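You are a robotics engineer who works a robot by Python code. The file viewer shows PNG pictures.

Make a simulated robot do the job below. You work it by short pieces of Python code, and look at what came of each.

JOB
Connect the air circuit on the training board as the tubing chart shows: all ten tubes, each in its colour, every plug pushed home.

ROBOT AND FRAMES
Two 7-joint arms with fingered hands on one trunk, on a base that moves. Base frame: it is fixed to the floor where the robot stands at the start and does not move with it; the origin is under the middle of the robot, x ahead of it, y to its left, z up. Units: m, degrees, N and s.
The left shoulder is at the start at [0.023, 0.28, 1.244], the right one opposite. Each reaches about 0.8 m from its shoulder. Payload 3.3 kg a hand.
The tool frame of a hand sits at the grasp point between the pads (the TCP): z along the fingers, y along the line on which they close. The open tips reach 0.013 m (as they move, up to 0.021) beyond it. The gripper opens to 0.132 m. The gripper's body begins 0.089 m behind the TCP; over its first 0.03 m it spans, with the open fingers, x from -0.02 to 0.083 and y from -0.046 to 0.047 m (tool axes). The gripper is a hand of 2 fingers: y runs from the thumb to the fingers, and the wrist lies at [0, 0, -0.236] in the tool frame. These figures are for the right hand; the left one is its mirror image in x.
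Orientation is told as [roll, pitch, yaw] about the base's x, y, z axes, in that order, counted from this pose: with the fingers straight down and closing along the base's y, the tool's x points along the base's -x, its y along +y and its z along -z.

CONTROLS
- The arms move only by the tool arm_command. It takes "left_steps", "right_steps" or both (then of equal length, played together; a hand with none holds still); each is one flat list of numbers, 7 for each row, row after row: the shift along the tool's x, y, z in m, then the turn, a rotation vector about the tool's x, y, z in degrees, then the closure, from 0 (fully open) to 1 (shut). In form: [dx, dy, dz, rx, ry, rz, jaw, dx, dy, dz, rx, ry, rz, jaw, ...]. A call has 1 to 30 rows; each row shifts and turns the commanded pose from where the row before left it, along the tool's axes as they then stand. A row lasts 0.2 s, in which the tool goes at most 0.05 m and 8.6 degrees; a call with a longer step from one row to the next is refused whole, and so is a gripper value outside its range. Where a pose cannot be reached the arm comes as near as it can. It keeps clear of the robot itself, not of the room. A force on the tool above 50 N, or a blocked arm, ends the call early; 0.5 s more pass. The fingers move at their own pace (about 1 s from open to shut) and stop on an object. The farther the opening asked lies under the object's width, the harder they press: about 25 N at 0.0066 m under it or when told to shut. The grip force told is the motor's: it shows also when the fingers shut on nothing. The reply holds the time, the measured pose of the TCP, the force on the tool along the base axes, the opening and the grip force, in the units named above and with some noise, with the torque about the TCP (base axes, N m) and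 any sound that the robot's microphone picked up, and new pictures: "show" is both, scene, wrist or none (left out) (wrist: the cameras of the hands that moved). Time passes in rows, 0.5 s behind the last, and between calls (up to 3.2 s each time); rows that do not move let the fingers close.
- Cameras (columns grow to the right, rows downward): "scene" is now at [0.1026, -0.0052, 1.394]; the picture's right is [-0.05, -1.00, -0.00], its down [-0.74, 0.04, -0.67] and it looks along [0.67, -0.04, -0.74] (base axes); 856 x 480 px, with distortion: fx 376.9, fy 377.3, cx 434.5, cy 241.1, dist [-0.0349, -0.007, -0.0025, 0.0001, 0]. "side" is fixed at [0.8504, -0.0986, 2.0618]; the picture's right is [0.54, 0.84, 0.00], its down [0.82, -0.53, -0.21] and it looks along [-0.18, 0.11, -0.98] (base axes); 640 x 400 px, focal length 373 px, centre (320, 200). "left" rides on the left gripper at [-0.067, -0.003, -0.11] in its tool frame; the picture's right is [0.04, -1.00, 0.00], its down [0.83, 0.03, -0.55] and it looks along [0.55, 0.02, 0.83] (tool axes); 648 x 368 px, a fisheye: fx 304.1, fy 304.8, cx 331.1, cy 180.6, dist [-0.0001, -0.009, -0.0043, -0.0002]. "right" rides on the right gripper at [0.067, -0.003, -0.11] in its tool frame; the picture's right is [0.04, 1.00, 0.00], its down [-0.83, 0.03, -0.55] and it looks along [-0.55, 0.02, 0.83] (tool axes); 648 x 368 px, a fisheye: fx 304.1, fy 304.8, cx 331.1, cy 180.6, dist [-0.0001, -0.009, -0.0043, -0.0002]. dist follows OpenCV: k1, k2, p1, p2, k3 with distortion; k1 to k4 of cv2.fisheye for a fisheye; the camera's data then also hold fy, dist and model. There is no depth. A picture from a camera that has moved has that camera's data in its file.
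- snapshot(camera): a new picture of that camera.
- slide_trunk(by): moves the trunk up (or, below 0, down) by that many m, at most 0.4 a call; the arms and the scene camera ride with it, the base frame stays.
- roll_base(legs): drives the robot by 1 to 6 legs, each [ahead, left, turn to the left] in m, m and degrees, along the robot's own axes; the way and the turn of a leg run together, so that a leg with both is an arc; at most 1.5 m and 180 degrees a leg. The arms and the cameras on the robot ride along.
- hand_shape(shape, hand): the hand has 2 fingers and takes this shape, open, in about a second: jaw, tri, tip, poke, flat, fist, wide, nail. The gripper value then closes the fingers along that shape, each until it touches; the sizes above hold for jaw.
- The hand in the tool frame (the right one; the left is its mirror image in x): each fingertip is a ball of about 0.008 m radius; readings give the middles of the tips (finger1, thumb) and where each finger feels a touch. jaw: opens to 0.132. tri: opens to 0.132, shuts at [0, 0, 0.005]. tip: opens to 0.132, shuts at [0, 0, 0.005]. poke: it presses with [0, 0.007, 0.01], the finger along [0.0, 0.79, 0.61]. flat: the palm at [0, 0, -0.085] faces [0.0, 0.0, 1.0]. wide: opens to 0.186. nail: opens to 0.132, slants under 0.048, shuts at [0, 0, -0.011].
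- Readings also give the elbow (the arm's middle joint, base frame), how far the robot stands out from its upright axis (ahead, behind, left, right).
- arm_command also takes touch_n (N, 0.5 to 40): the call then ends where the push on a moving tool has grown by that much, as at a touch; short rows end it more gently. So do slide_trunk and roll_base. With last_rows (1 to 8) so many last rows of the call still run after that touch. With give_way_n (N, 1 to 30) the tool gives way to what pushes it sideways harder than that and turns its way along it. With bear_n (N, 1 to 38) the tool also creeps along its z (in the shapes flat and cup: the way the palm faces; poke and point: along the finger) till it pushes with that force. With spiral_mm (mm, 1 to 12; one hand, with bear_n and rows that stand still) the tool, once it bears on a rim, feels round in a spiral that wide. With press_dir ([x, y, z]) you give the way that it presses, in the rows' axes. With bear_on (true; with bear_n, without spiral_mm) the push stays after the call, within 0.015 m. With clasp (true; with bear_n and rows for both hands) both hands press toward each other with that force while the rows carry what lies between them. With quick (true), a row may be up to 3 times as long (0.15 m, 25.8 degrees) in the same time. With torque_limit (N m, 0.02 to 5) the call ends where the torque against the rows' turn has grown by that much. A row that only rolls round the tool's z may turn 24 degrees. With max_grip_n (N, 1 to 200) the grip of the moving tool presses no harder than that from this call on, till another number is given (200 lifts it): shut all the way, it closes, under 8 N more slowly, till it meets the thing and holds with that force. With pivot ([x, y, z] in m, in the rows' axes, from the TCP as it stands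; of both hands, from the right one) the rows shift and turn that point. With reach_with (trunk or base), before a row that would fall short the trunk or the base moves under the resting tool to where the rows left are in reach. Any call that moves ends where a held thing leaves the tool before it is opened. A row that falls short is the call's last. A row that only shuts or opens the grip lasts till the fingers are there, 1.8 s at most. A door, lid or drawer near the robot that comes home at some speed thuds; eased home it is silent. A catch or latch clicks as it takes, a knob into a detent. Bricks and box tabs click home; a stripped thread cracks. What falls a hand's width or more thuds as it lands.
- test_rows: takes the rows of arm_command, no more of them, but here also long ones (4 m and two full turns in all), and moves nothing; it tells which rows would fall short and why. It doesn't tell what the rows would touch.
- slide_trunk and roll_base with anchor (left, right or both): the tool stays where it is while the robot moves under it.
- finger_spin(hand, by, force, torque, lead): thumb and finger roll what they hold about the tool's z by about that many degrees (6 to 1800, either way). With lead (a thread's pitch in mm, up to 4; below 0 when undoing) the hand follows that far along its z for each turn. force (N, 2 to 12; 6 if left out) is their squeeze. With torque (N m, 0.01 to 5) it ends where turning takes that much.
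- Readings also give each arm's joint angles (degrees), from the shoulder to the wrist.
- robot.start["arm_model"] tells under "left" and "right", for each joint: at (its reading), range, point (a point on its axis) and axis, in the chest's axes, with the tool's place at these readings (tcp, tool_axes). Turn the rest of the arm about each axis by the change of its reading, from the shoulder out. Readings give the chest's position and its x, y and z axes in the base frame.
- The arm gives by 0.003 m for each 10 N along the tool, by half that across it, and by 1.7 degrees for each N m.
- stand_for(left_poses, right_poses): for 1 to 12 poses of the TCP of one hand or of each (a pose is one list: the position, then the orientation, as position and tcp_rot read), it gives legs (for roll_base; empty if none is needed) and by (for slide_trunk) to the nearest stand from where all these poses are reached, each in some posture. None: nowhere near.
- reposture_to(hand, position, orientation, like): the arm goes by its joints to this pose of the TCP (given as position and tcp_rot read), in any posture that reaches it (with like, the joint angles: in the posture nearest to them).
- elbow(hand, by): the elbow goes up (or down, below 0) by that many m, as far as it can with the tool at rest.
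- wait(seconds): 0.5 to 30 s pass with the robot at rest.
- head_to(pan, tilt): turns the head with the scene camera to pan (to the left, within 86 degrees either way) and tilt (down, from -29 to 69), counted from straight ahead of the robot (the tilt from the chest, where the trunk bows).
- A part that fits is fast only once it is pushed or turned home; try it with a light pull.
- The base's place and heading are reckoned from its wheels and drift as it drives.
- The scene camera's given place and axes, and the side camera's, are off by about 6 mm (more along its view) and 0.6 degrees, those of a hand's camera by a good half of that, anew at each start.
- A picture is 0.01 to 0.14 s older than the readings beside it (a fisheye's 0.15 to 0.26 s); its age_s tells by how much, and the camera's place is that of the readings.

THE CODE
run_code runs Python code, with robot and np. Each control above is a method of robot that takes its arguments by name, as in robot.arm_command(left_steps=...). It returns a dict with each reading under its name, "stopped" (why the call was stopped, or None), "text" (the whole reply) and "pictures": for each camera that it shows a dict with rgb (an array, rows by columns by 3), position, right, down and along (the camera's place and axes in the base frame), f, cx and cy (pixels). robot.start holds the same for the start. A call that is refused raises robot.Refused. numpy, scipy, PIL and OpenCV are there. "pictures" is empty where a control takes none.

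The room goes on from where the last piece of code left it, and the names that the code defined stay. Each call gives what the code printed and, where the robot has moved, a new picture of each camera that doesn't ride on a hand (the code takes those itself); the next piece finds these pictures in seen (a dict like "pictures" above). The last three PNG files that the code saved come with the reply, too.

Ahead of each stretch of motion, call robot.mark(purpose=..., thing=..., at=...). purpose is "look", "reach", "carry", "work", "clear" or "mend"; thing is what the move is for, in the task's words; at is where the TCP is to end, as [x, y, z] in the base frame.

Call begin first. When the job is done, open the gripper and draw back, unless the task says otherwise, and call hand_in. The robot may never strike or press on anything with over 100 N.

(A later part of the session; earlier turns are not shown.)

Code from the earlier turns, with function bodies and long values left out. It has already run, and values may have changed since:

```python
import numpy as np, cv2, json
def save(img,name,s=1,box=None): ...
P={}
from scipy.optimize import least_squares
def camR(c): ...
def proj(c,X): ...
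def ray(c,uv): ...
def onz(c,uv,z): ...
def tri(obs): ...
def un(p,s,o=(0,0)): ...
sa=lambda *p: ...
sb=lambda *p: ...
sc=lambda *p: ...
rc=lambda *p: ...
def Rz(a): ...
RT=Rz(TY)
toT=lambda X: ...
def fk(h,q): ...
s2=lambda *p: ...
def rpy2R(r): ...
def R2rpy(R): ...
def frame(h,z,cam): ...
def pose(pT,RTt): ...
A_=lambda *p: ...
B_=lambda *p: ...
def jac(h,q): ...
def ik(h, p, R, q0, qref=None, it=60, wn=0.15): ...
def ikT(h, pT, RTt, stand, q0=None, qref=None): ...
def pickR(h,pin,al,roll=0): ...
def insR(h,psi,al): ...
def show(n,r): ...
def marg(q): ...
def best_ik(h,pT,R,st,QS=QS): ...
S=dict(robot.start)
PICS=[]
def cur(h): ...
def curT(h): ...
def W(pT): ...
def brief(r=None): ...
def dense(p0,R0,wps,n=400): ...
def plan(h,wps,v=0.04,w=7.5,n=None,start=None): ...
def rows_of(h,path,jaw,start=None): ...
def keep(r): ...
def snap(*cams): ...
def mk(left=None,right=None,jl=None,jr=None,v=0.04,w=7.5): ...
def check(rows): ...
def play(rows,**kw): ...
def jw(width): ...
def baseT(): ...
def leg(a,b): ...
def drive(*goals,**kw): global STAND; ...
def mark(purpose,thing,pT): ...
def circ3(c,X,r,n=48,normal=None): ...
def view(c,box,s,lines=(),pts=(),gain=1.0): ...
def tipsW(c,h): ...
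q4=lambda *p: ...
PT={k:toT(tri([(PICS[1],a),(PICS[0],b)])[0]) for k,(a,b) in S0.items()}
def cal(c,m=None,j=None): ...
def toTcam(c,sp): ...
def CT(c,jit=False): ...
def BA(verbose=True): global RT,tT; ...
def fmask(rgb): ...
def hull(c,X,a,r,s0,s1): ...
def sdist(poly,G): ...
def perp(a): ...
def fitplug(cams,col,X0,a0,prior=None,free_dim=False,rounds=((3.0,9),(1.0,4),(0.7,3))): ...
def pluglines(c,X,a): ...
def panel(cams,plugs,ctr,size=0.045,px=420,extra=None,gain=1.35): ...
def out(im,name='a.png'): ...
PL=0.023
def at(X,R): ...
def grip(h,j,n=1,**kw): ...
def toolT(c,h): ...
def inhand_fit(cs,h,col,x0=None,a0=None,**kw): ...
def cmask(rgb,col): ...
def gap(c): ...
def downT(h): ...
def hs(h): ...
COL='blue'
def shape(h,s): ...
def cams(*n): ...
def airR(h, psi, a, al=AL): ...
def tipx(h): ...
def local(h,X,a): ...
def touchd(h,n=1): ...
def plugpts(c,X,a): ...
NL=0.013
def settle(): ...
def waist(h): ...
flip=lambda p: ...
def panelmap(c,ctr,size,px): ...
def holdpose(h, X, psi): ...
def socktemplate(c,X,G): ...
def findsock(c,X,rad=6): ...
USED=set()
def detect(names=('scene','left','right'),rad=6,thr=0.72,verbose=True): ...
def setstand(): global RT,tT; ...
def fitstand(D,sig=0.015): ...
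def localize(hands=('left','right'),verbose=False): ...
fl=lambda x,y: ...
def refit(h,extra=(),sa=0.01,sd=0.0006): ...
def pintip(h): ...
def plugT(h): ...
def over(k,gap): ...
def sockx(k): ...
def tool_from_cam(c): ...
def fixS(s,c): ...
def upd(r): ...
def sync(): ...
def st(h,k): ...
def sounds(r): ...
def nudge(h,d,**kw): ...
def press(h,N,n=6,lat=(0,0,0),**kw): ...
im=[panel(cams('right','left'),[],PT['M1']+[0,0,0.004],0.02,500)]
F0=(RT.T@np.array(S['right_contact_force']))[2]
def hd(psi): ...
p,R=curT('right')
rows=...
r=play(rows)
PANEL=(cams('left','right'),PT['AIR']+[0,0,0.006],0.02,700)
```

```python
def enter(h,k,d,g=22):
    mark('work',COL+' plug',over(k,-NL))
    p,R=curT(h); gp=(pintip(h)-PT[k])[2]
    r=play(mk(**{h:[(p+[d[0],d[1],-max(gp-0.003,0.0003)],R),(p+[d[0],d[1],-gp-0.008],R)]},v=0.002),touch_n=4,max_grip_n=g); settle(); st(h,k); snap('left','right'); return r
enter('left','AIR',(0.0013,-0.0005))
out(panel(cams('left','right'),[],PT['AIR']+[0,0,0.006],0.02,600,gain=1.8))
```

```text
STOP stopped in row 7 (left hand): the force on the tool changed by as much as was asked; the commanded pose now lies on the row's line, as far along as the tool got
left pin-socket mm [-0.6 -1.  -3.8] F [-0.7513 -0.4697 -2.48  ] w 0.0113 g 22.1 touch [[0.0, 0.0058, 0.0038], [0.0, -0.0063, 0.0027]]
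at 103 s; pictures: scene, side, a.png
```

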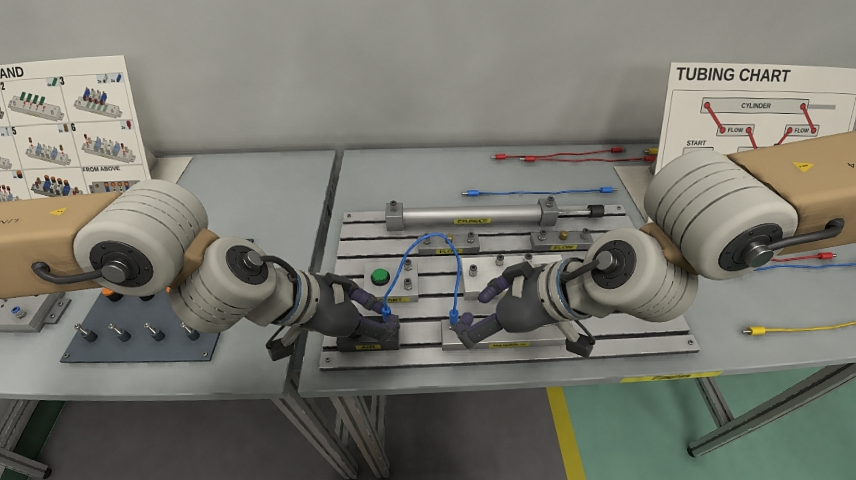

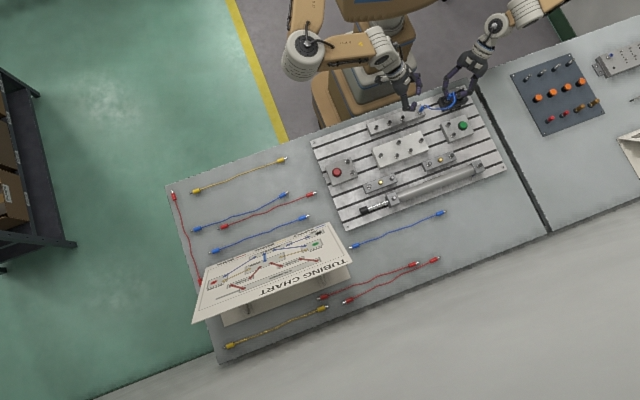

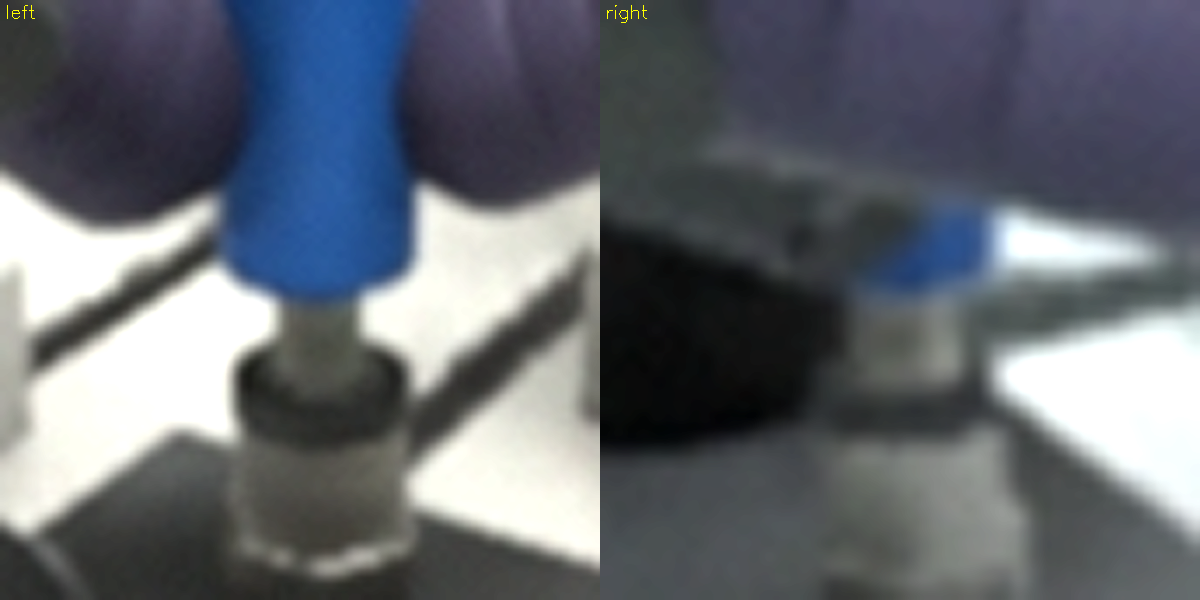

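```python
def home(h,k,N=18,n=12):
    r=press(h,N,n=n); print('heard',r.get('heard'),r['stopped']); st(h,k); snap('left','right'); return r
def pull(h,k):
    F0=S[h+'_contact_force'][2]
    r=nudge(h,(0,0,0.016),v=0.003,touch_n=float(max(F0,0)+5)); print('heard',r.get('heard'),'pull stop' if r['stopped'] else 'NO STOP'); settle(); st(h,k); snap('left','right')
r=home('left','AIR'); im=[panel(cams('left','right'),[],PT['AIR']+[0,0,0.006],0.02,500,gain=1.8)]
if r.get('heard'):
    pull('left','AIR'); im.append(panel(cams('left','right'),[],PT['AIR']+[0,0,0.006],0.02,500,gain=1.8))
out(im)
```

```text
heard snap None
left pin-socket mm [  1.3  -1.8 -13.4] F [-2.4867  0.9827 12.84  ] w 0.012 g 21.8 touch [[0.0003, 0.0073, 0.0042], [0.0007, -0.0067, 0.003]]
heard None NO STOP
left pin-socket mm [ 1.1 -1.6 -8.4] F [ -2.3147   0.1401 -10.16  ] w 0.011 g 22.0 touch [[0.0001, 0.0068, 0.0045], [-0.0003, -0.0066, 0.0026]]
at 108 s; pictures: scene, side, a.png
```

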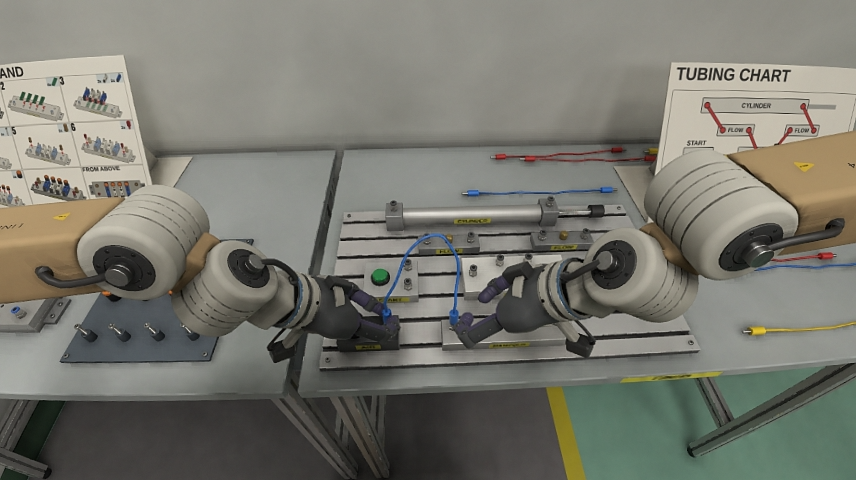

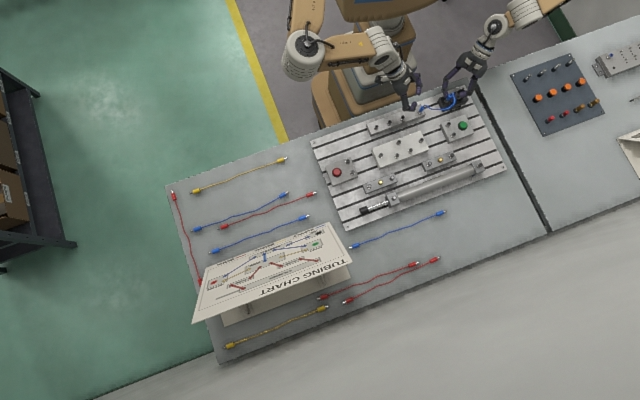

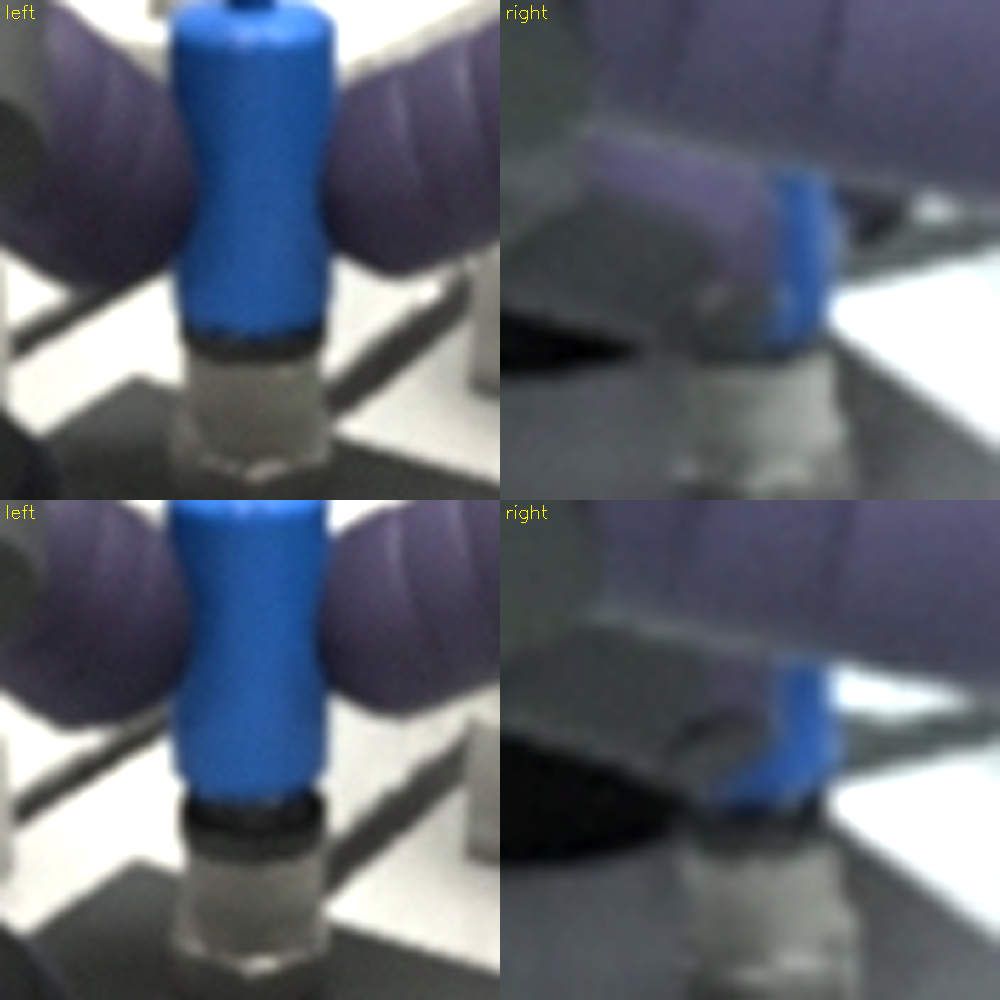

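```python
def pull(h,k):
    F0=S[h+'_contact_force'][2]
    r=nudge(h,(0,0,0.0045+0.00055*max(F0,0)),v=0.0025,touch_n=3.5); print('F0',F0,'heard',r.get('heard'),'pull stop' if r['stopped'] else 'no stop'); settle(); st(h,k); snap('left','right')
mark('mend','blue plug',over('AIR',-NL))
r=home('left','AIR',n=10); im=[panel(cams('left','right'),[],PT['AIR']+[0,0,0.006],0.02,500,gain=1.8)]
mark('work','blue plug',over('AIR',-NL))
pull('left','AIR'); im.append(panel(cams('left','right'),[],PT['AIR']+[0,0,0.006],0.02,500,gain=1.8))
out(im)
```

```text
heard None None
left pin-socket mm [  3.2  -2.4 -14.5] F [-3.4188  2.65   12.36  ] w 0.0122 g 22.1 touch [[-0.0005, 0.007, 0.0043], [0.0001, -0.0061, 0.0028]]
STOP stopped in row 2 (left hand): the force on the tool changed by as much as was asked; the commanded pose now lies on the row's line, as far along as the tool got
F0 19.0 heard None pull stop
left pin-socket mm [  1.3  -0.5 -13.4] F [-2.4011  0.6634 -2.33  ] w 0.0117 g 22.2 touch [[0.0001, 0.0067, 0.0043], [-0.0004, -0.0054, 0.0024]]
at 112 s; pictures: scene, side, a.png
```

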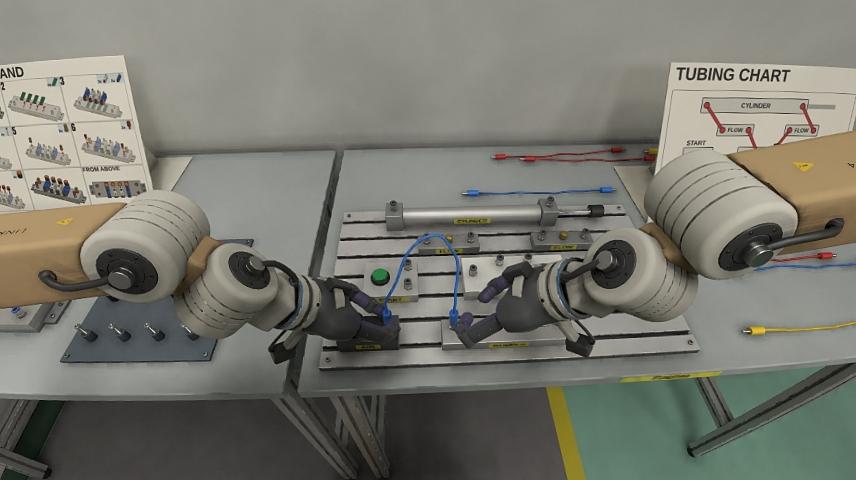

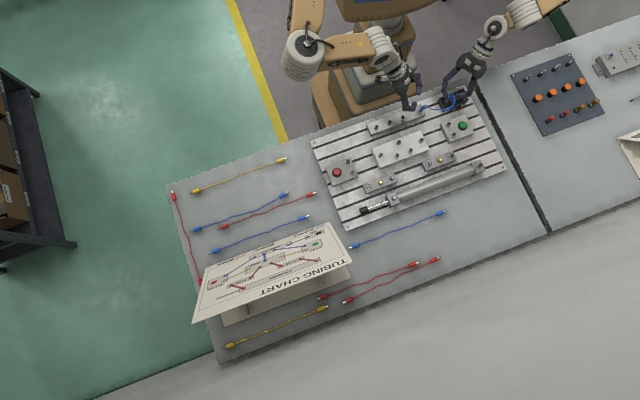

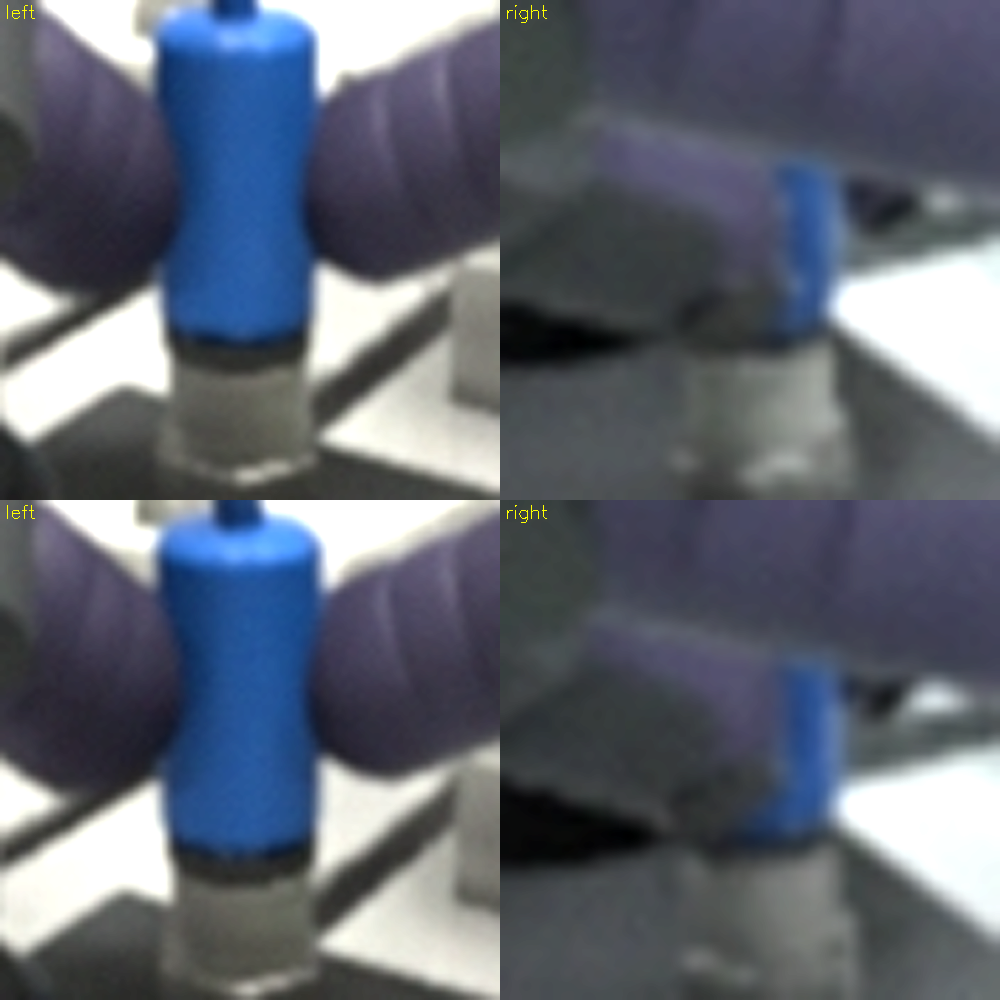

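```python
im=[]
r=nudge('left',(-0.0004,0,0.0028),v=0.0015); settle(); st('left','AIR'); print(r.get('heard')); snap('left','right'); im.append(panel(cams('left','right'),[],PT['AIR']+[0,0,0.003],0.014,500,gain=2.0))
Fz=S['left_mean force'][2]
r=nudge('left',(0,0,Fz*0.0005),v=0.002); settle(); st('left','AIR'); print(r.get('heard')); snap('left','right'); im.append(panel(cams('left','right'),[],PT['AIR']+[0,0,0.003],0.014,500,gain=2.0))
out(im)
```

```text
left pin-socket mm [  0.4   0.2 -12.1] F [-1.5938 -1.6928 -4.69  ] w 0.0116 g 22.3 touch [[-0.0002, 0.0082, 0.0046], [0.0, -0.0058, 0.0031]]
None
left pin-socket mm [  0.9  -0.7 -12.9] F [-1.3376 -0.4974 -0.13  ] w 0.0117 g 21.9 touch [[-0.0008, 0.0073, 0.0043], [-0.0001, -0.0062, 0.0028]]
None
at 115 s; pictures: scene, side, a.png
```

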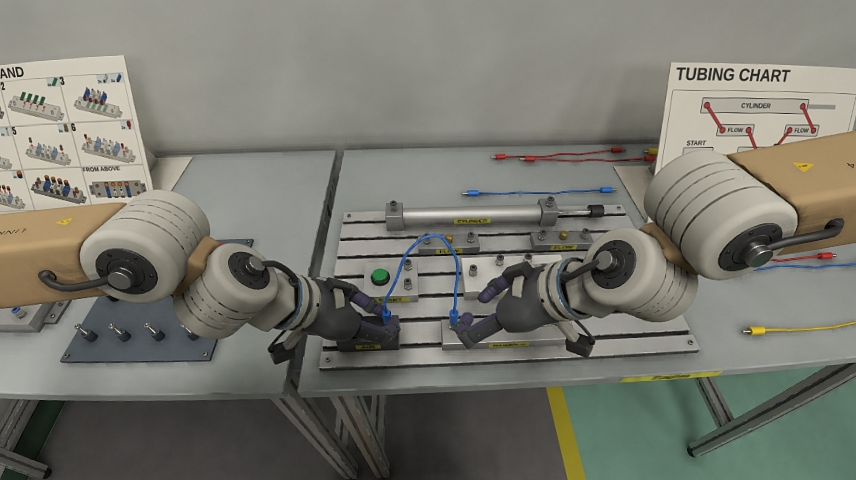

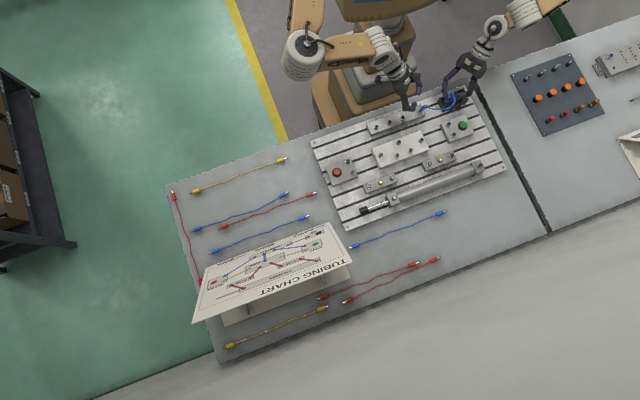

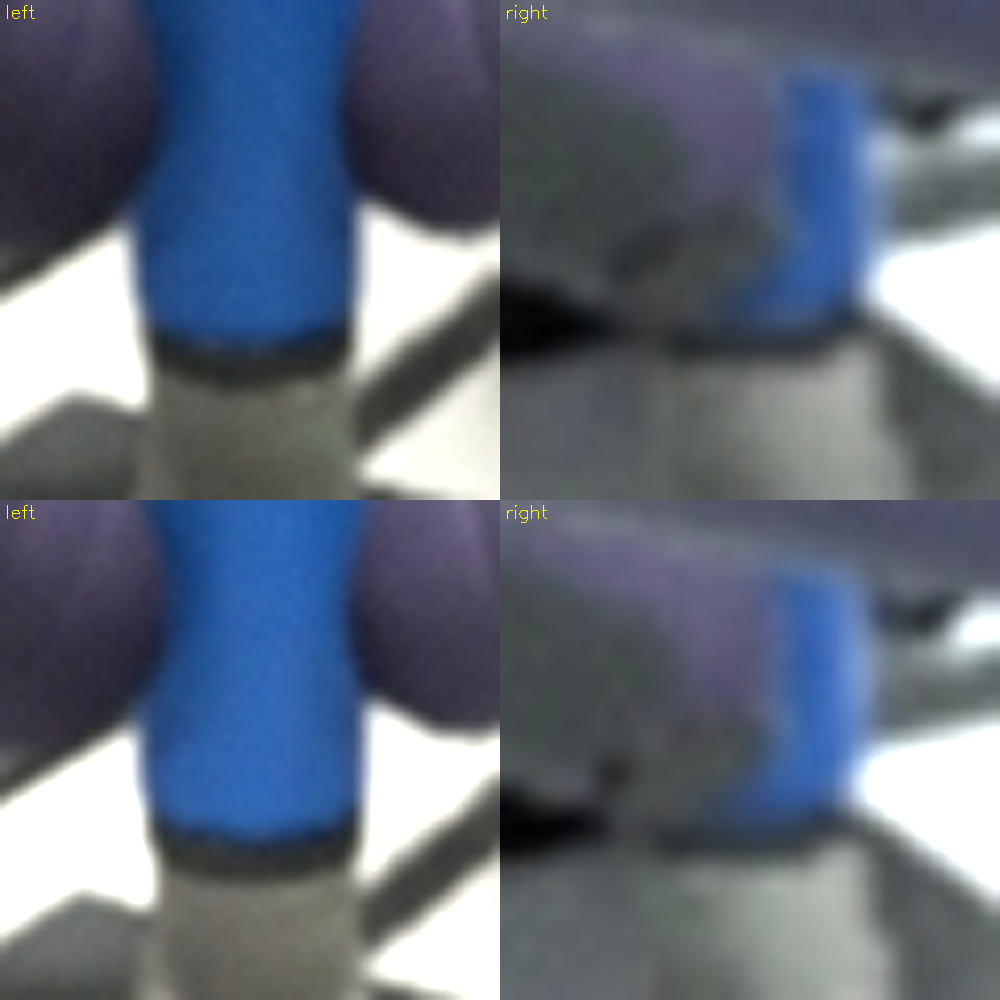

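```python
mark('mend','blue plug',over('AIR',0.002))
r=nudge('left',(0,0,0.019),v=0.003,touch_n=16); print(r.get('heard')); settle(); st('left','AIR'); snap('left','right')
refit('left'); st('left','AIR')
out(panel(cams('left','right'),[plugT('left')],PT['AIR']+[0,0,0.006],0.02,700,extra=sockx('AIR'),gain=1.8))
```

```text
pop
left pin-socket mm [ 1.6 -0.9  5.7] F [ 0.0874 -0.2781  0.01  ] w 0.0113 g 21.9 touch [[-0.0003, 0.007, 0.0036], [0.0002, -0.0057, 0.0029]]
left plug vs tips mm: out 0.6 along -0.0 side -0.0 | alpha 37.9 side -0.4
left pin-socket mm [ 1.1 -1.3  6. ] F [ 0.0874 -0.2781  0.01  ] w 0.0113 g 21.9 touch [[-0.0003, 0.007, 0.0036], [0.0002, -0.0057, 0.0029]]
at 117 s; pictures: scene, side, a.png
```

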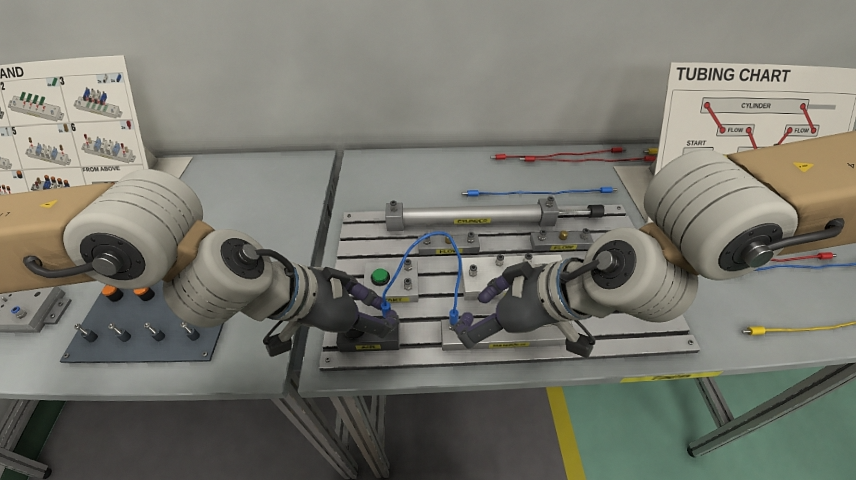

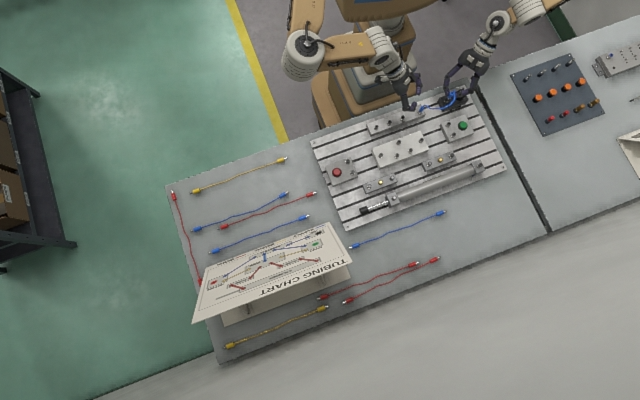

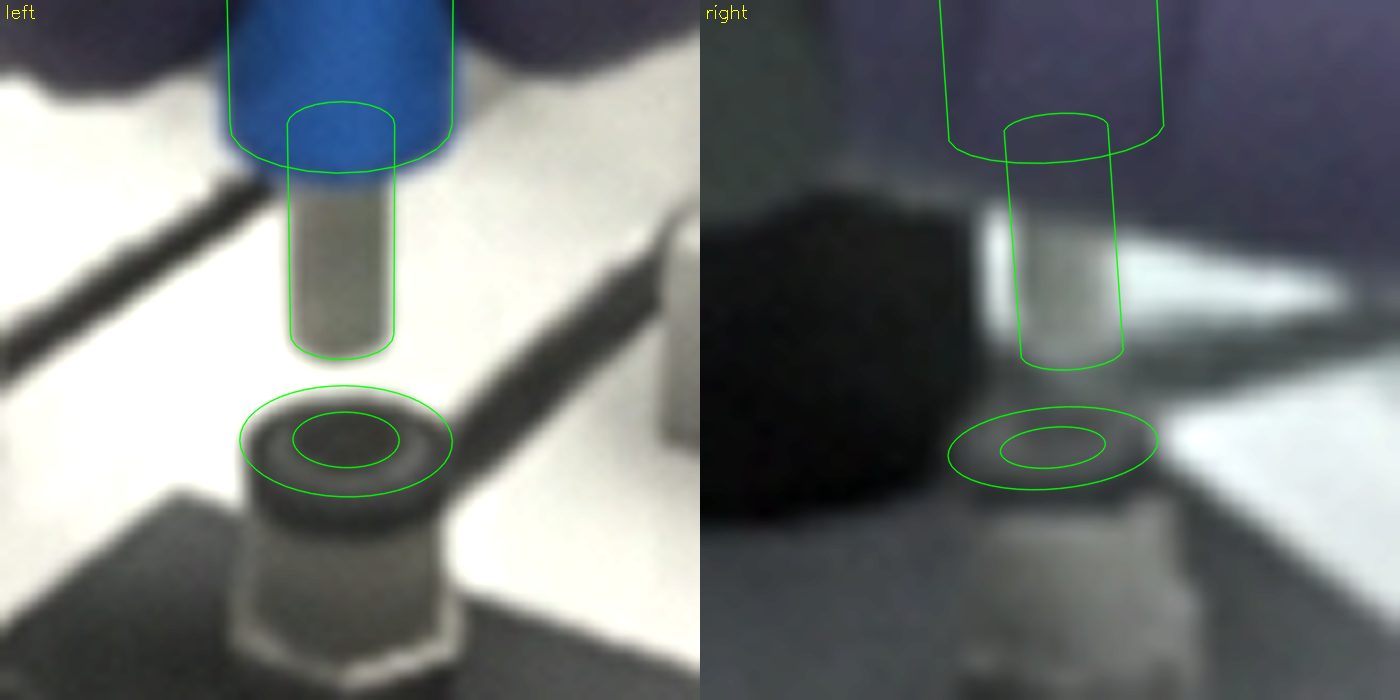

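```python
enter('left','AIR',(-0.0009,0.0007))
if (pintip('left')-PT['AIR'])[2]<-0.0018:
    r=home('left','AIR'); im=[panel(cams('left','right'),[],PT['AIR']+[0,0,0.006],0.02,450,gain=1.8)]
    if r.get('heard'):
        pull('left','AIR'); im.append(panel(cams('left','right'),[],PT['AIR']+[0,0,0.006],0.02,450,gain=1.8))
    out(np.hstack(im))
else: out(panel(cams('left','right'),[],PT['AIR']+[0,0,0.006],0.02,600,gain=1.8))
```

```text
STOP stopped in row 9 (left hand): the force on the tool changed by as much as was asked; the commanded pose now lies on the row's line, as far along as the tool got
left pin-socket mm [-0.4 -0.8 -3.8] F [ 0.0414 -0.0528 -1.36  ] w 0.0113 g 21.8 touch [[0.0007, 0.0071, 0.004], [-0.0001, -0.0057, 0.0027]]
heard snap None
left pin-socket mm [  1.3  -1.  -13.1] F [-0.4148  1.7831 12.75  ] w 0.012 g 22.1 touch [[-0.0005, 0.0074, 0.0036], [-0.0001, -0.0057, 0.0026]]
STOP stopped in row 2 (left hand): the force on the tool changed by as much as was asked; the commanded pose now lies on the row's line, as far along as the tool got
F0 17.5 heard None pull stop
left pin-socket mm [  0.2  -1.1 -12.8] F [-0.3106 -0.3287  0.78  ] w 0.0116 g 21.9 touch [[0.0, 0.007, 0.0037], [0.0, -0.0058, 0.0029]]
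at 124 s; pictures: scene, side, a.png
```

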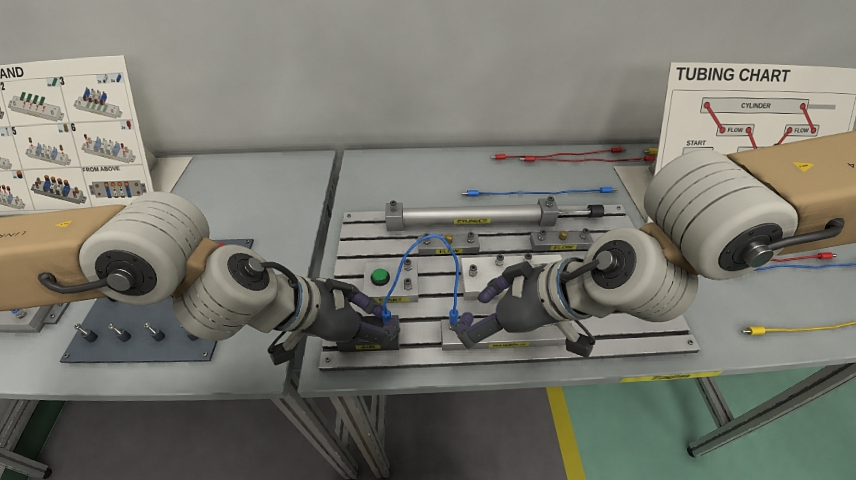

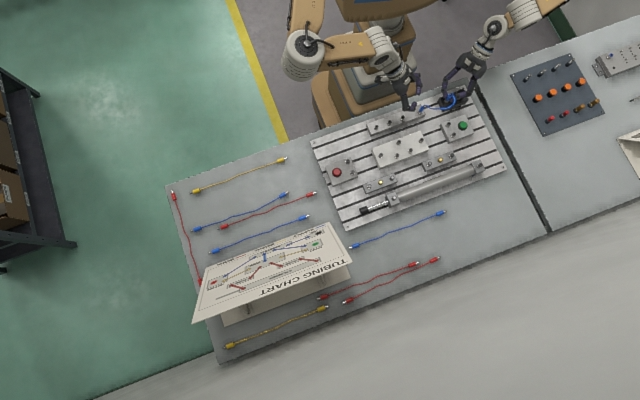

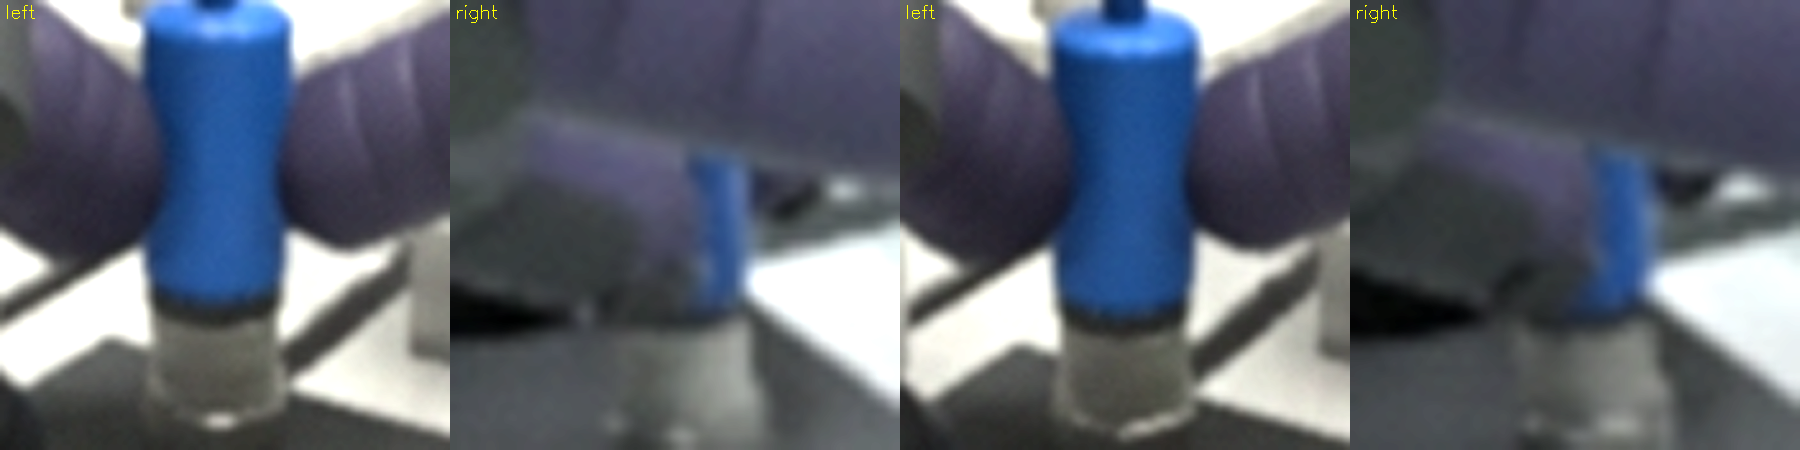

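```python
def pull(h,k,F=4.5):
    F0=S[h+'_contact_force'][2]
    r=nudge(h,(0,0,0.00047*(max(F0,0)+F)),v=0.004); print('F0',F0,'heard',r.get('heard'),'force in the pull',S[h+'_contact_force'][2]); snap('left','right'); return r
pull('left','AIR',5.5); im=panel(cams('left','right'),[],PT['AIR']+[0,0,0.006],0.02,450,gain=1.8)
USED.add('AIR')
p,R=curT('left'); pr,Rr=curT('right')
mark('clear','blue plug',p-hd(-55)*0.04+[0,0,0.06])
grip('left',jw(0.024))
r=play(mk(left=[(p-hd(-55)*0.02+[0,0,0.015],R),(p-hd(-55)*0.05+[0,0,0.075],R)],v=0.02)); settle(); snap('left','right','scene','side')
for nm,i,pts in [('jaw',107,[(530,392),(803,392),(370,305),(908,295),(395,30),(915,20)]),('nail',108,[(460,372),(803,380),(312,275),(960,295),(355,10),(895,15)])]:
    c=CT(PICS[i]); p,R=toolT(PICS[i],c['cam']); sg=1 if c['cam']=='right' else -1
    for q in pts:
        o=R.T@(c['position']-p); d=R.T@ray(c,flip(q)); print(nm,(1e3*(o+d*(sg*0.011-o[0])/d[0])).round(0),end=' ')
    print()
out(im); save(P['right']['rgb'][::-1,::-1],'b.png',2); save(P['left']['rgb'][::-1,::-1],'c.png',2)
```

```text
F0 1.8 heard None force in the pull -6.4
jaw [-11. -23. -19.] jaw [-11.  28. -15.] jaw [-11. -45. -45.] jaw [-11.  40. -44.] jaw [-11. -29. -88.] jaw [-11.  26. -89.] 
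nail [ 11.  30. -22.] nail [ 11. -33. -23.] nail [ 11.  49. -49.] nail [ 11. -54. -49.] nail [ 11.  27. -91.] nail [ 11. -29. -91.]
at 129 s; pictures: scene, side, a.png, b.png, c.png
```

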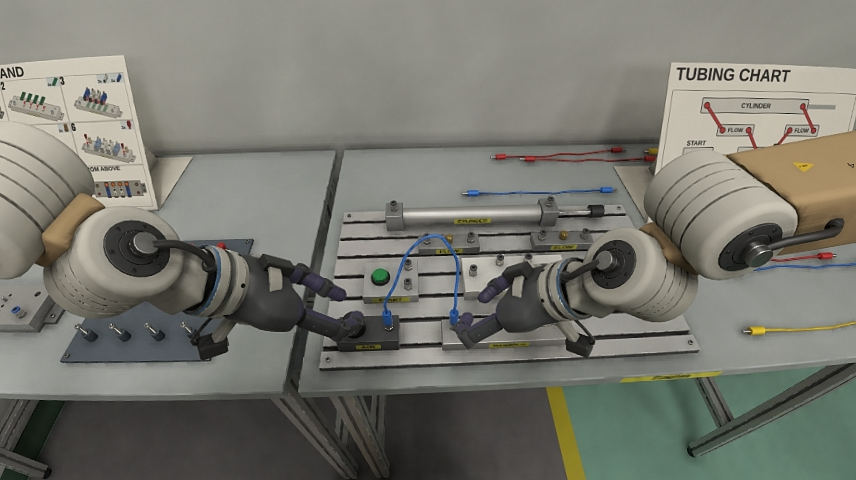

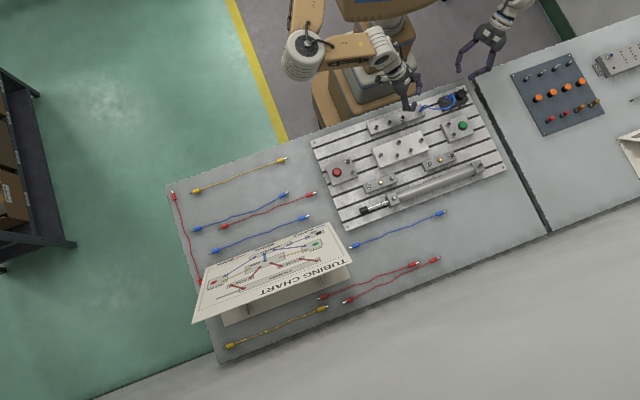

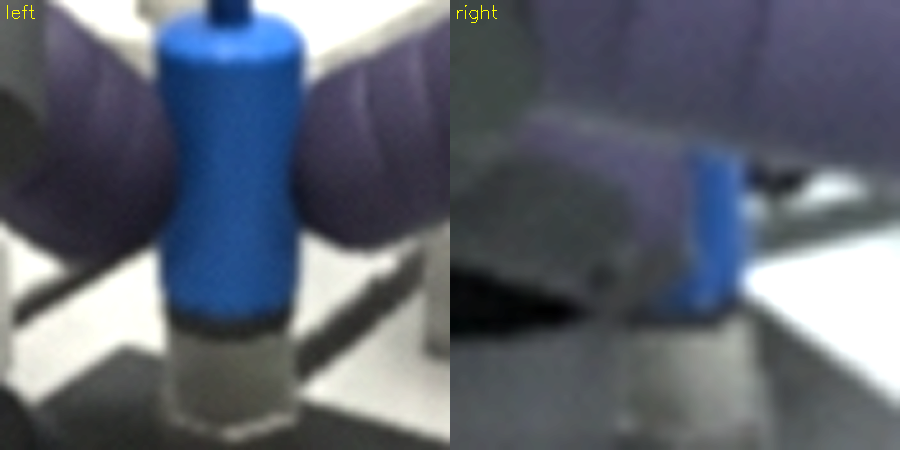

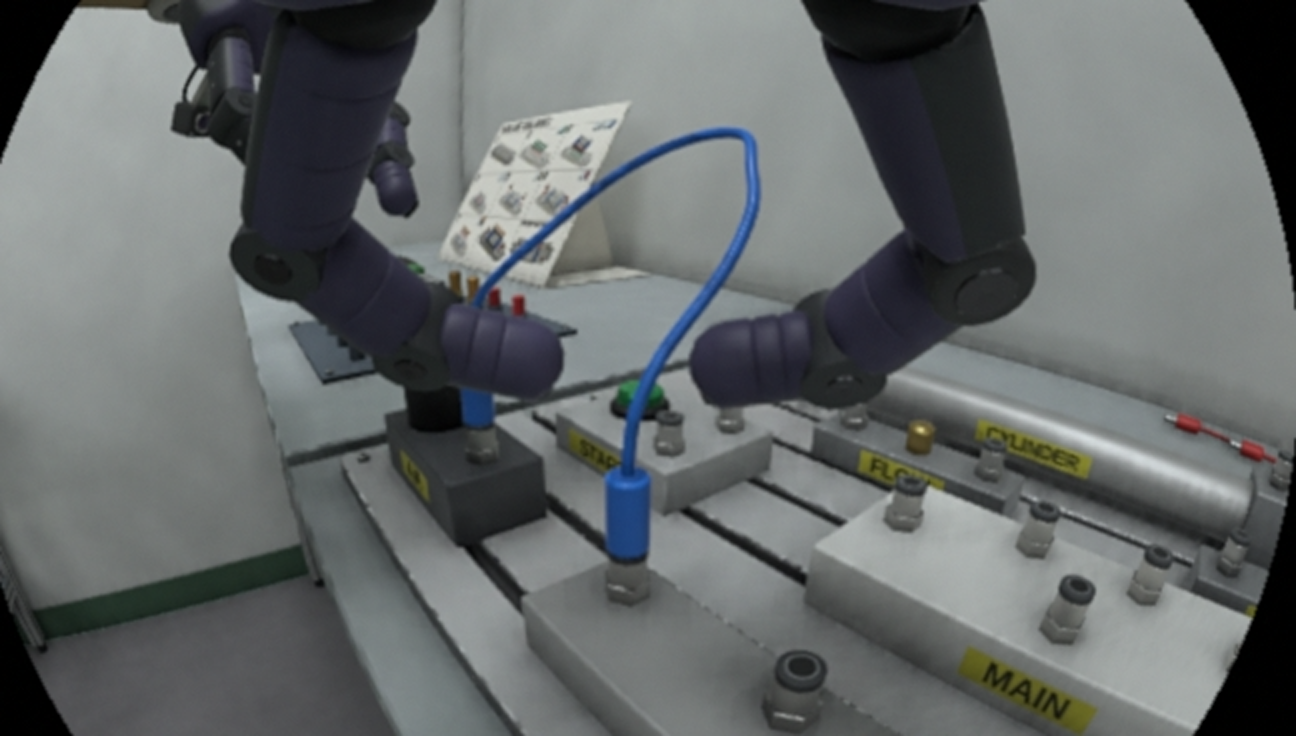

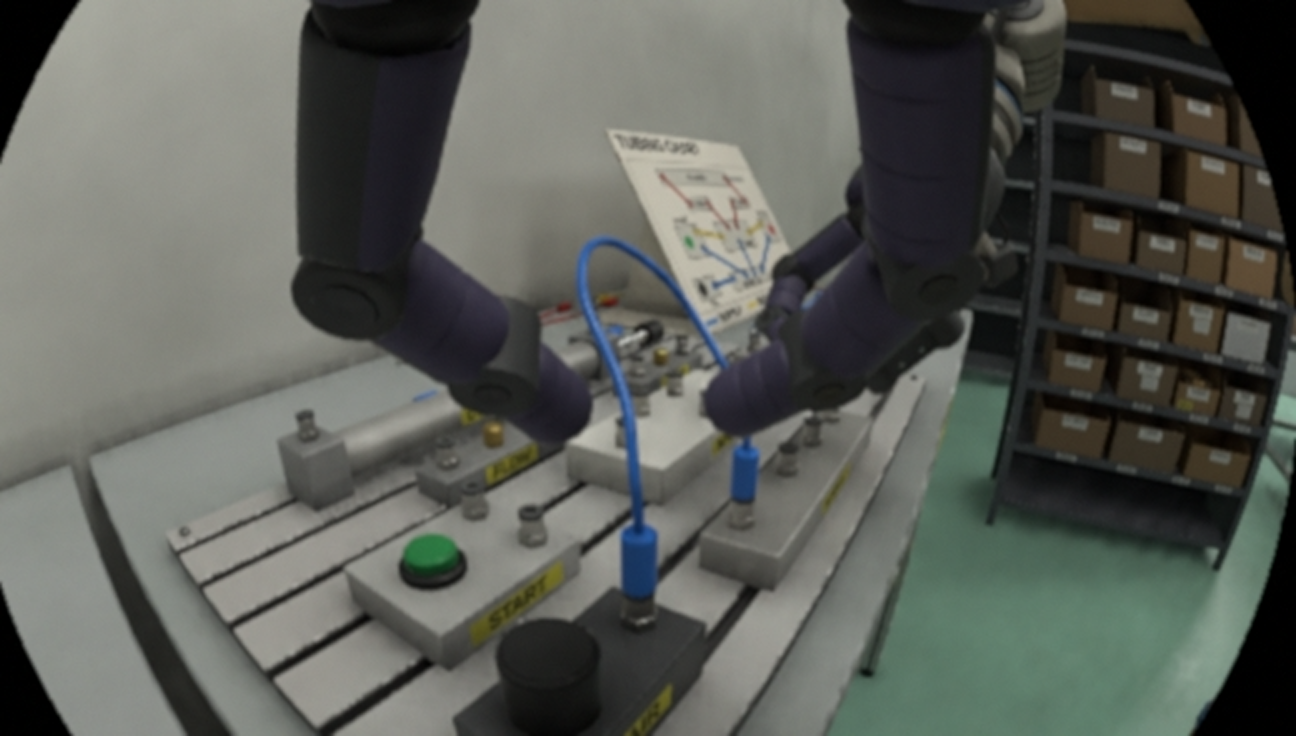

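```python
from scipy.ndimage import distance_transform_edt, map_coordinates
from scipy.interpolate import CubicSpline
def fittube(cs,col,A,aA,B,aB,init=None,Lt=0.276,n=14):
    s=np.linspace(0,1,n); a=A-aA*PL/2; b=B-aB*PL/2
    Q=CubicSpline([0,.5,1],[a,init,b],bc_type=((1,-aA*Lt),(1,aB*Lt)))(s)
    DT=[distance_transform_edt(cmask(c['rgb'],col)<0.25)-distance_transform_edt(cmask(c['rgb'],col)>=0.25) for c in cs]
    def res(x,fs):
        q=np.vstack([a,x.reshape(-1,3),b]); d=np.diff(q,axis=0); l=np.linalg.norm(d,axis=1); o=[(l-Lt/(n-1))/0.0007]
        t=np.vstack([-aA,d/l[:,None],aB]); o.append(np.diff(t,axis=0).ravel()/0.12)
        qq=CubicSpline(s,q)(np.linspace(0.03,0.97,45))
        for c,dt in zip(cs,DT):
            uv=proj(c,qq); e=map_coordinates(dt,[uv[:,1],uv[:,0]],order=1,mode='nearest')+2; ins=(uv[:,0]>0)&(uv[:,1]>0)&(uv[:,0]<dt.shape[1])&(uv[:,1]<dt.shape[0])
            e=np.maximum(e,0)*np.linalg.norm(qq-c['position'],axis=1)/c['f']*1e3; o.append(ins*fs*np.sqrt(np.log1p((e/fs)**2)+1e-9)/2)
        return np.concatenate(o)
    x=Q[1:-1].ravel()
    for fs in(20,6,3): x=least_squares(res,x,args=(fs,),x_scale=1e-3,max_nfev=40).x
    return CubicSpline(s,np.vstack([a,x.reshape(-1,3),b]))(np.linspace(0,1,40))
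DN=np.array([0,0,-1.]); ARCH={}
def fitarch(k1,k2,col,names=('left','right','scene','side'),lean=(0.04,0,0.11)):
    cs=cams(*names); A,B=PT[k1]+[0,0,PL/2],PT[k2]+[0,0,PL/2]
    q=fittube(cs,col,A,DN,B,DN,(A+B)/2+lean); ARCH[(k1,k2)]=q; print('apex',q[q[:,2].argmax()],'max u',q[:,0].max())
    return [view(c,(0,0,c['rgb'].shape[1],c['rgb'].shape[0]),900/c['rgb'].shape[1],[proj(c,q)]) for c in cs[:3]]
ims=fitarch('AIR','M1','blue'); out(ims)
save(PICS[5],'b.png',6,(90,330,260,400)); save(PICS[25],'c.png',6,(680,260,856,330))
```

```text
apex [0.5144 0.6278 1.0219] max u 0.514415237247095
at 129 s; pictures: a.png, b.png, c.png
```

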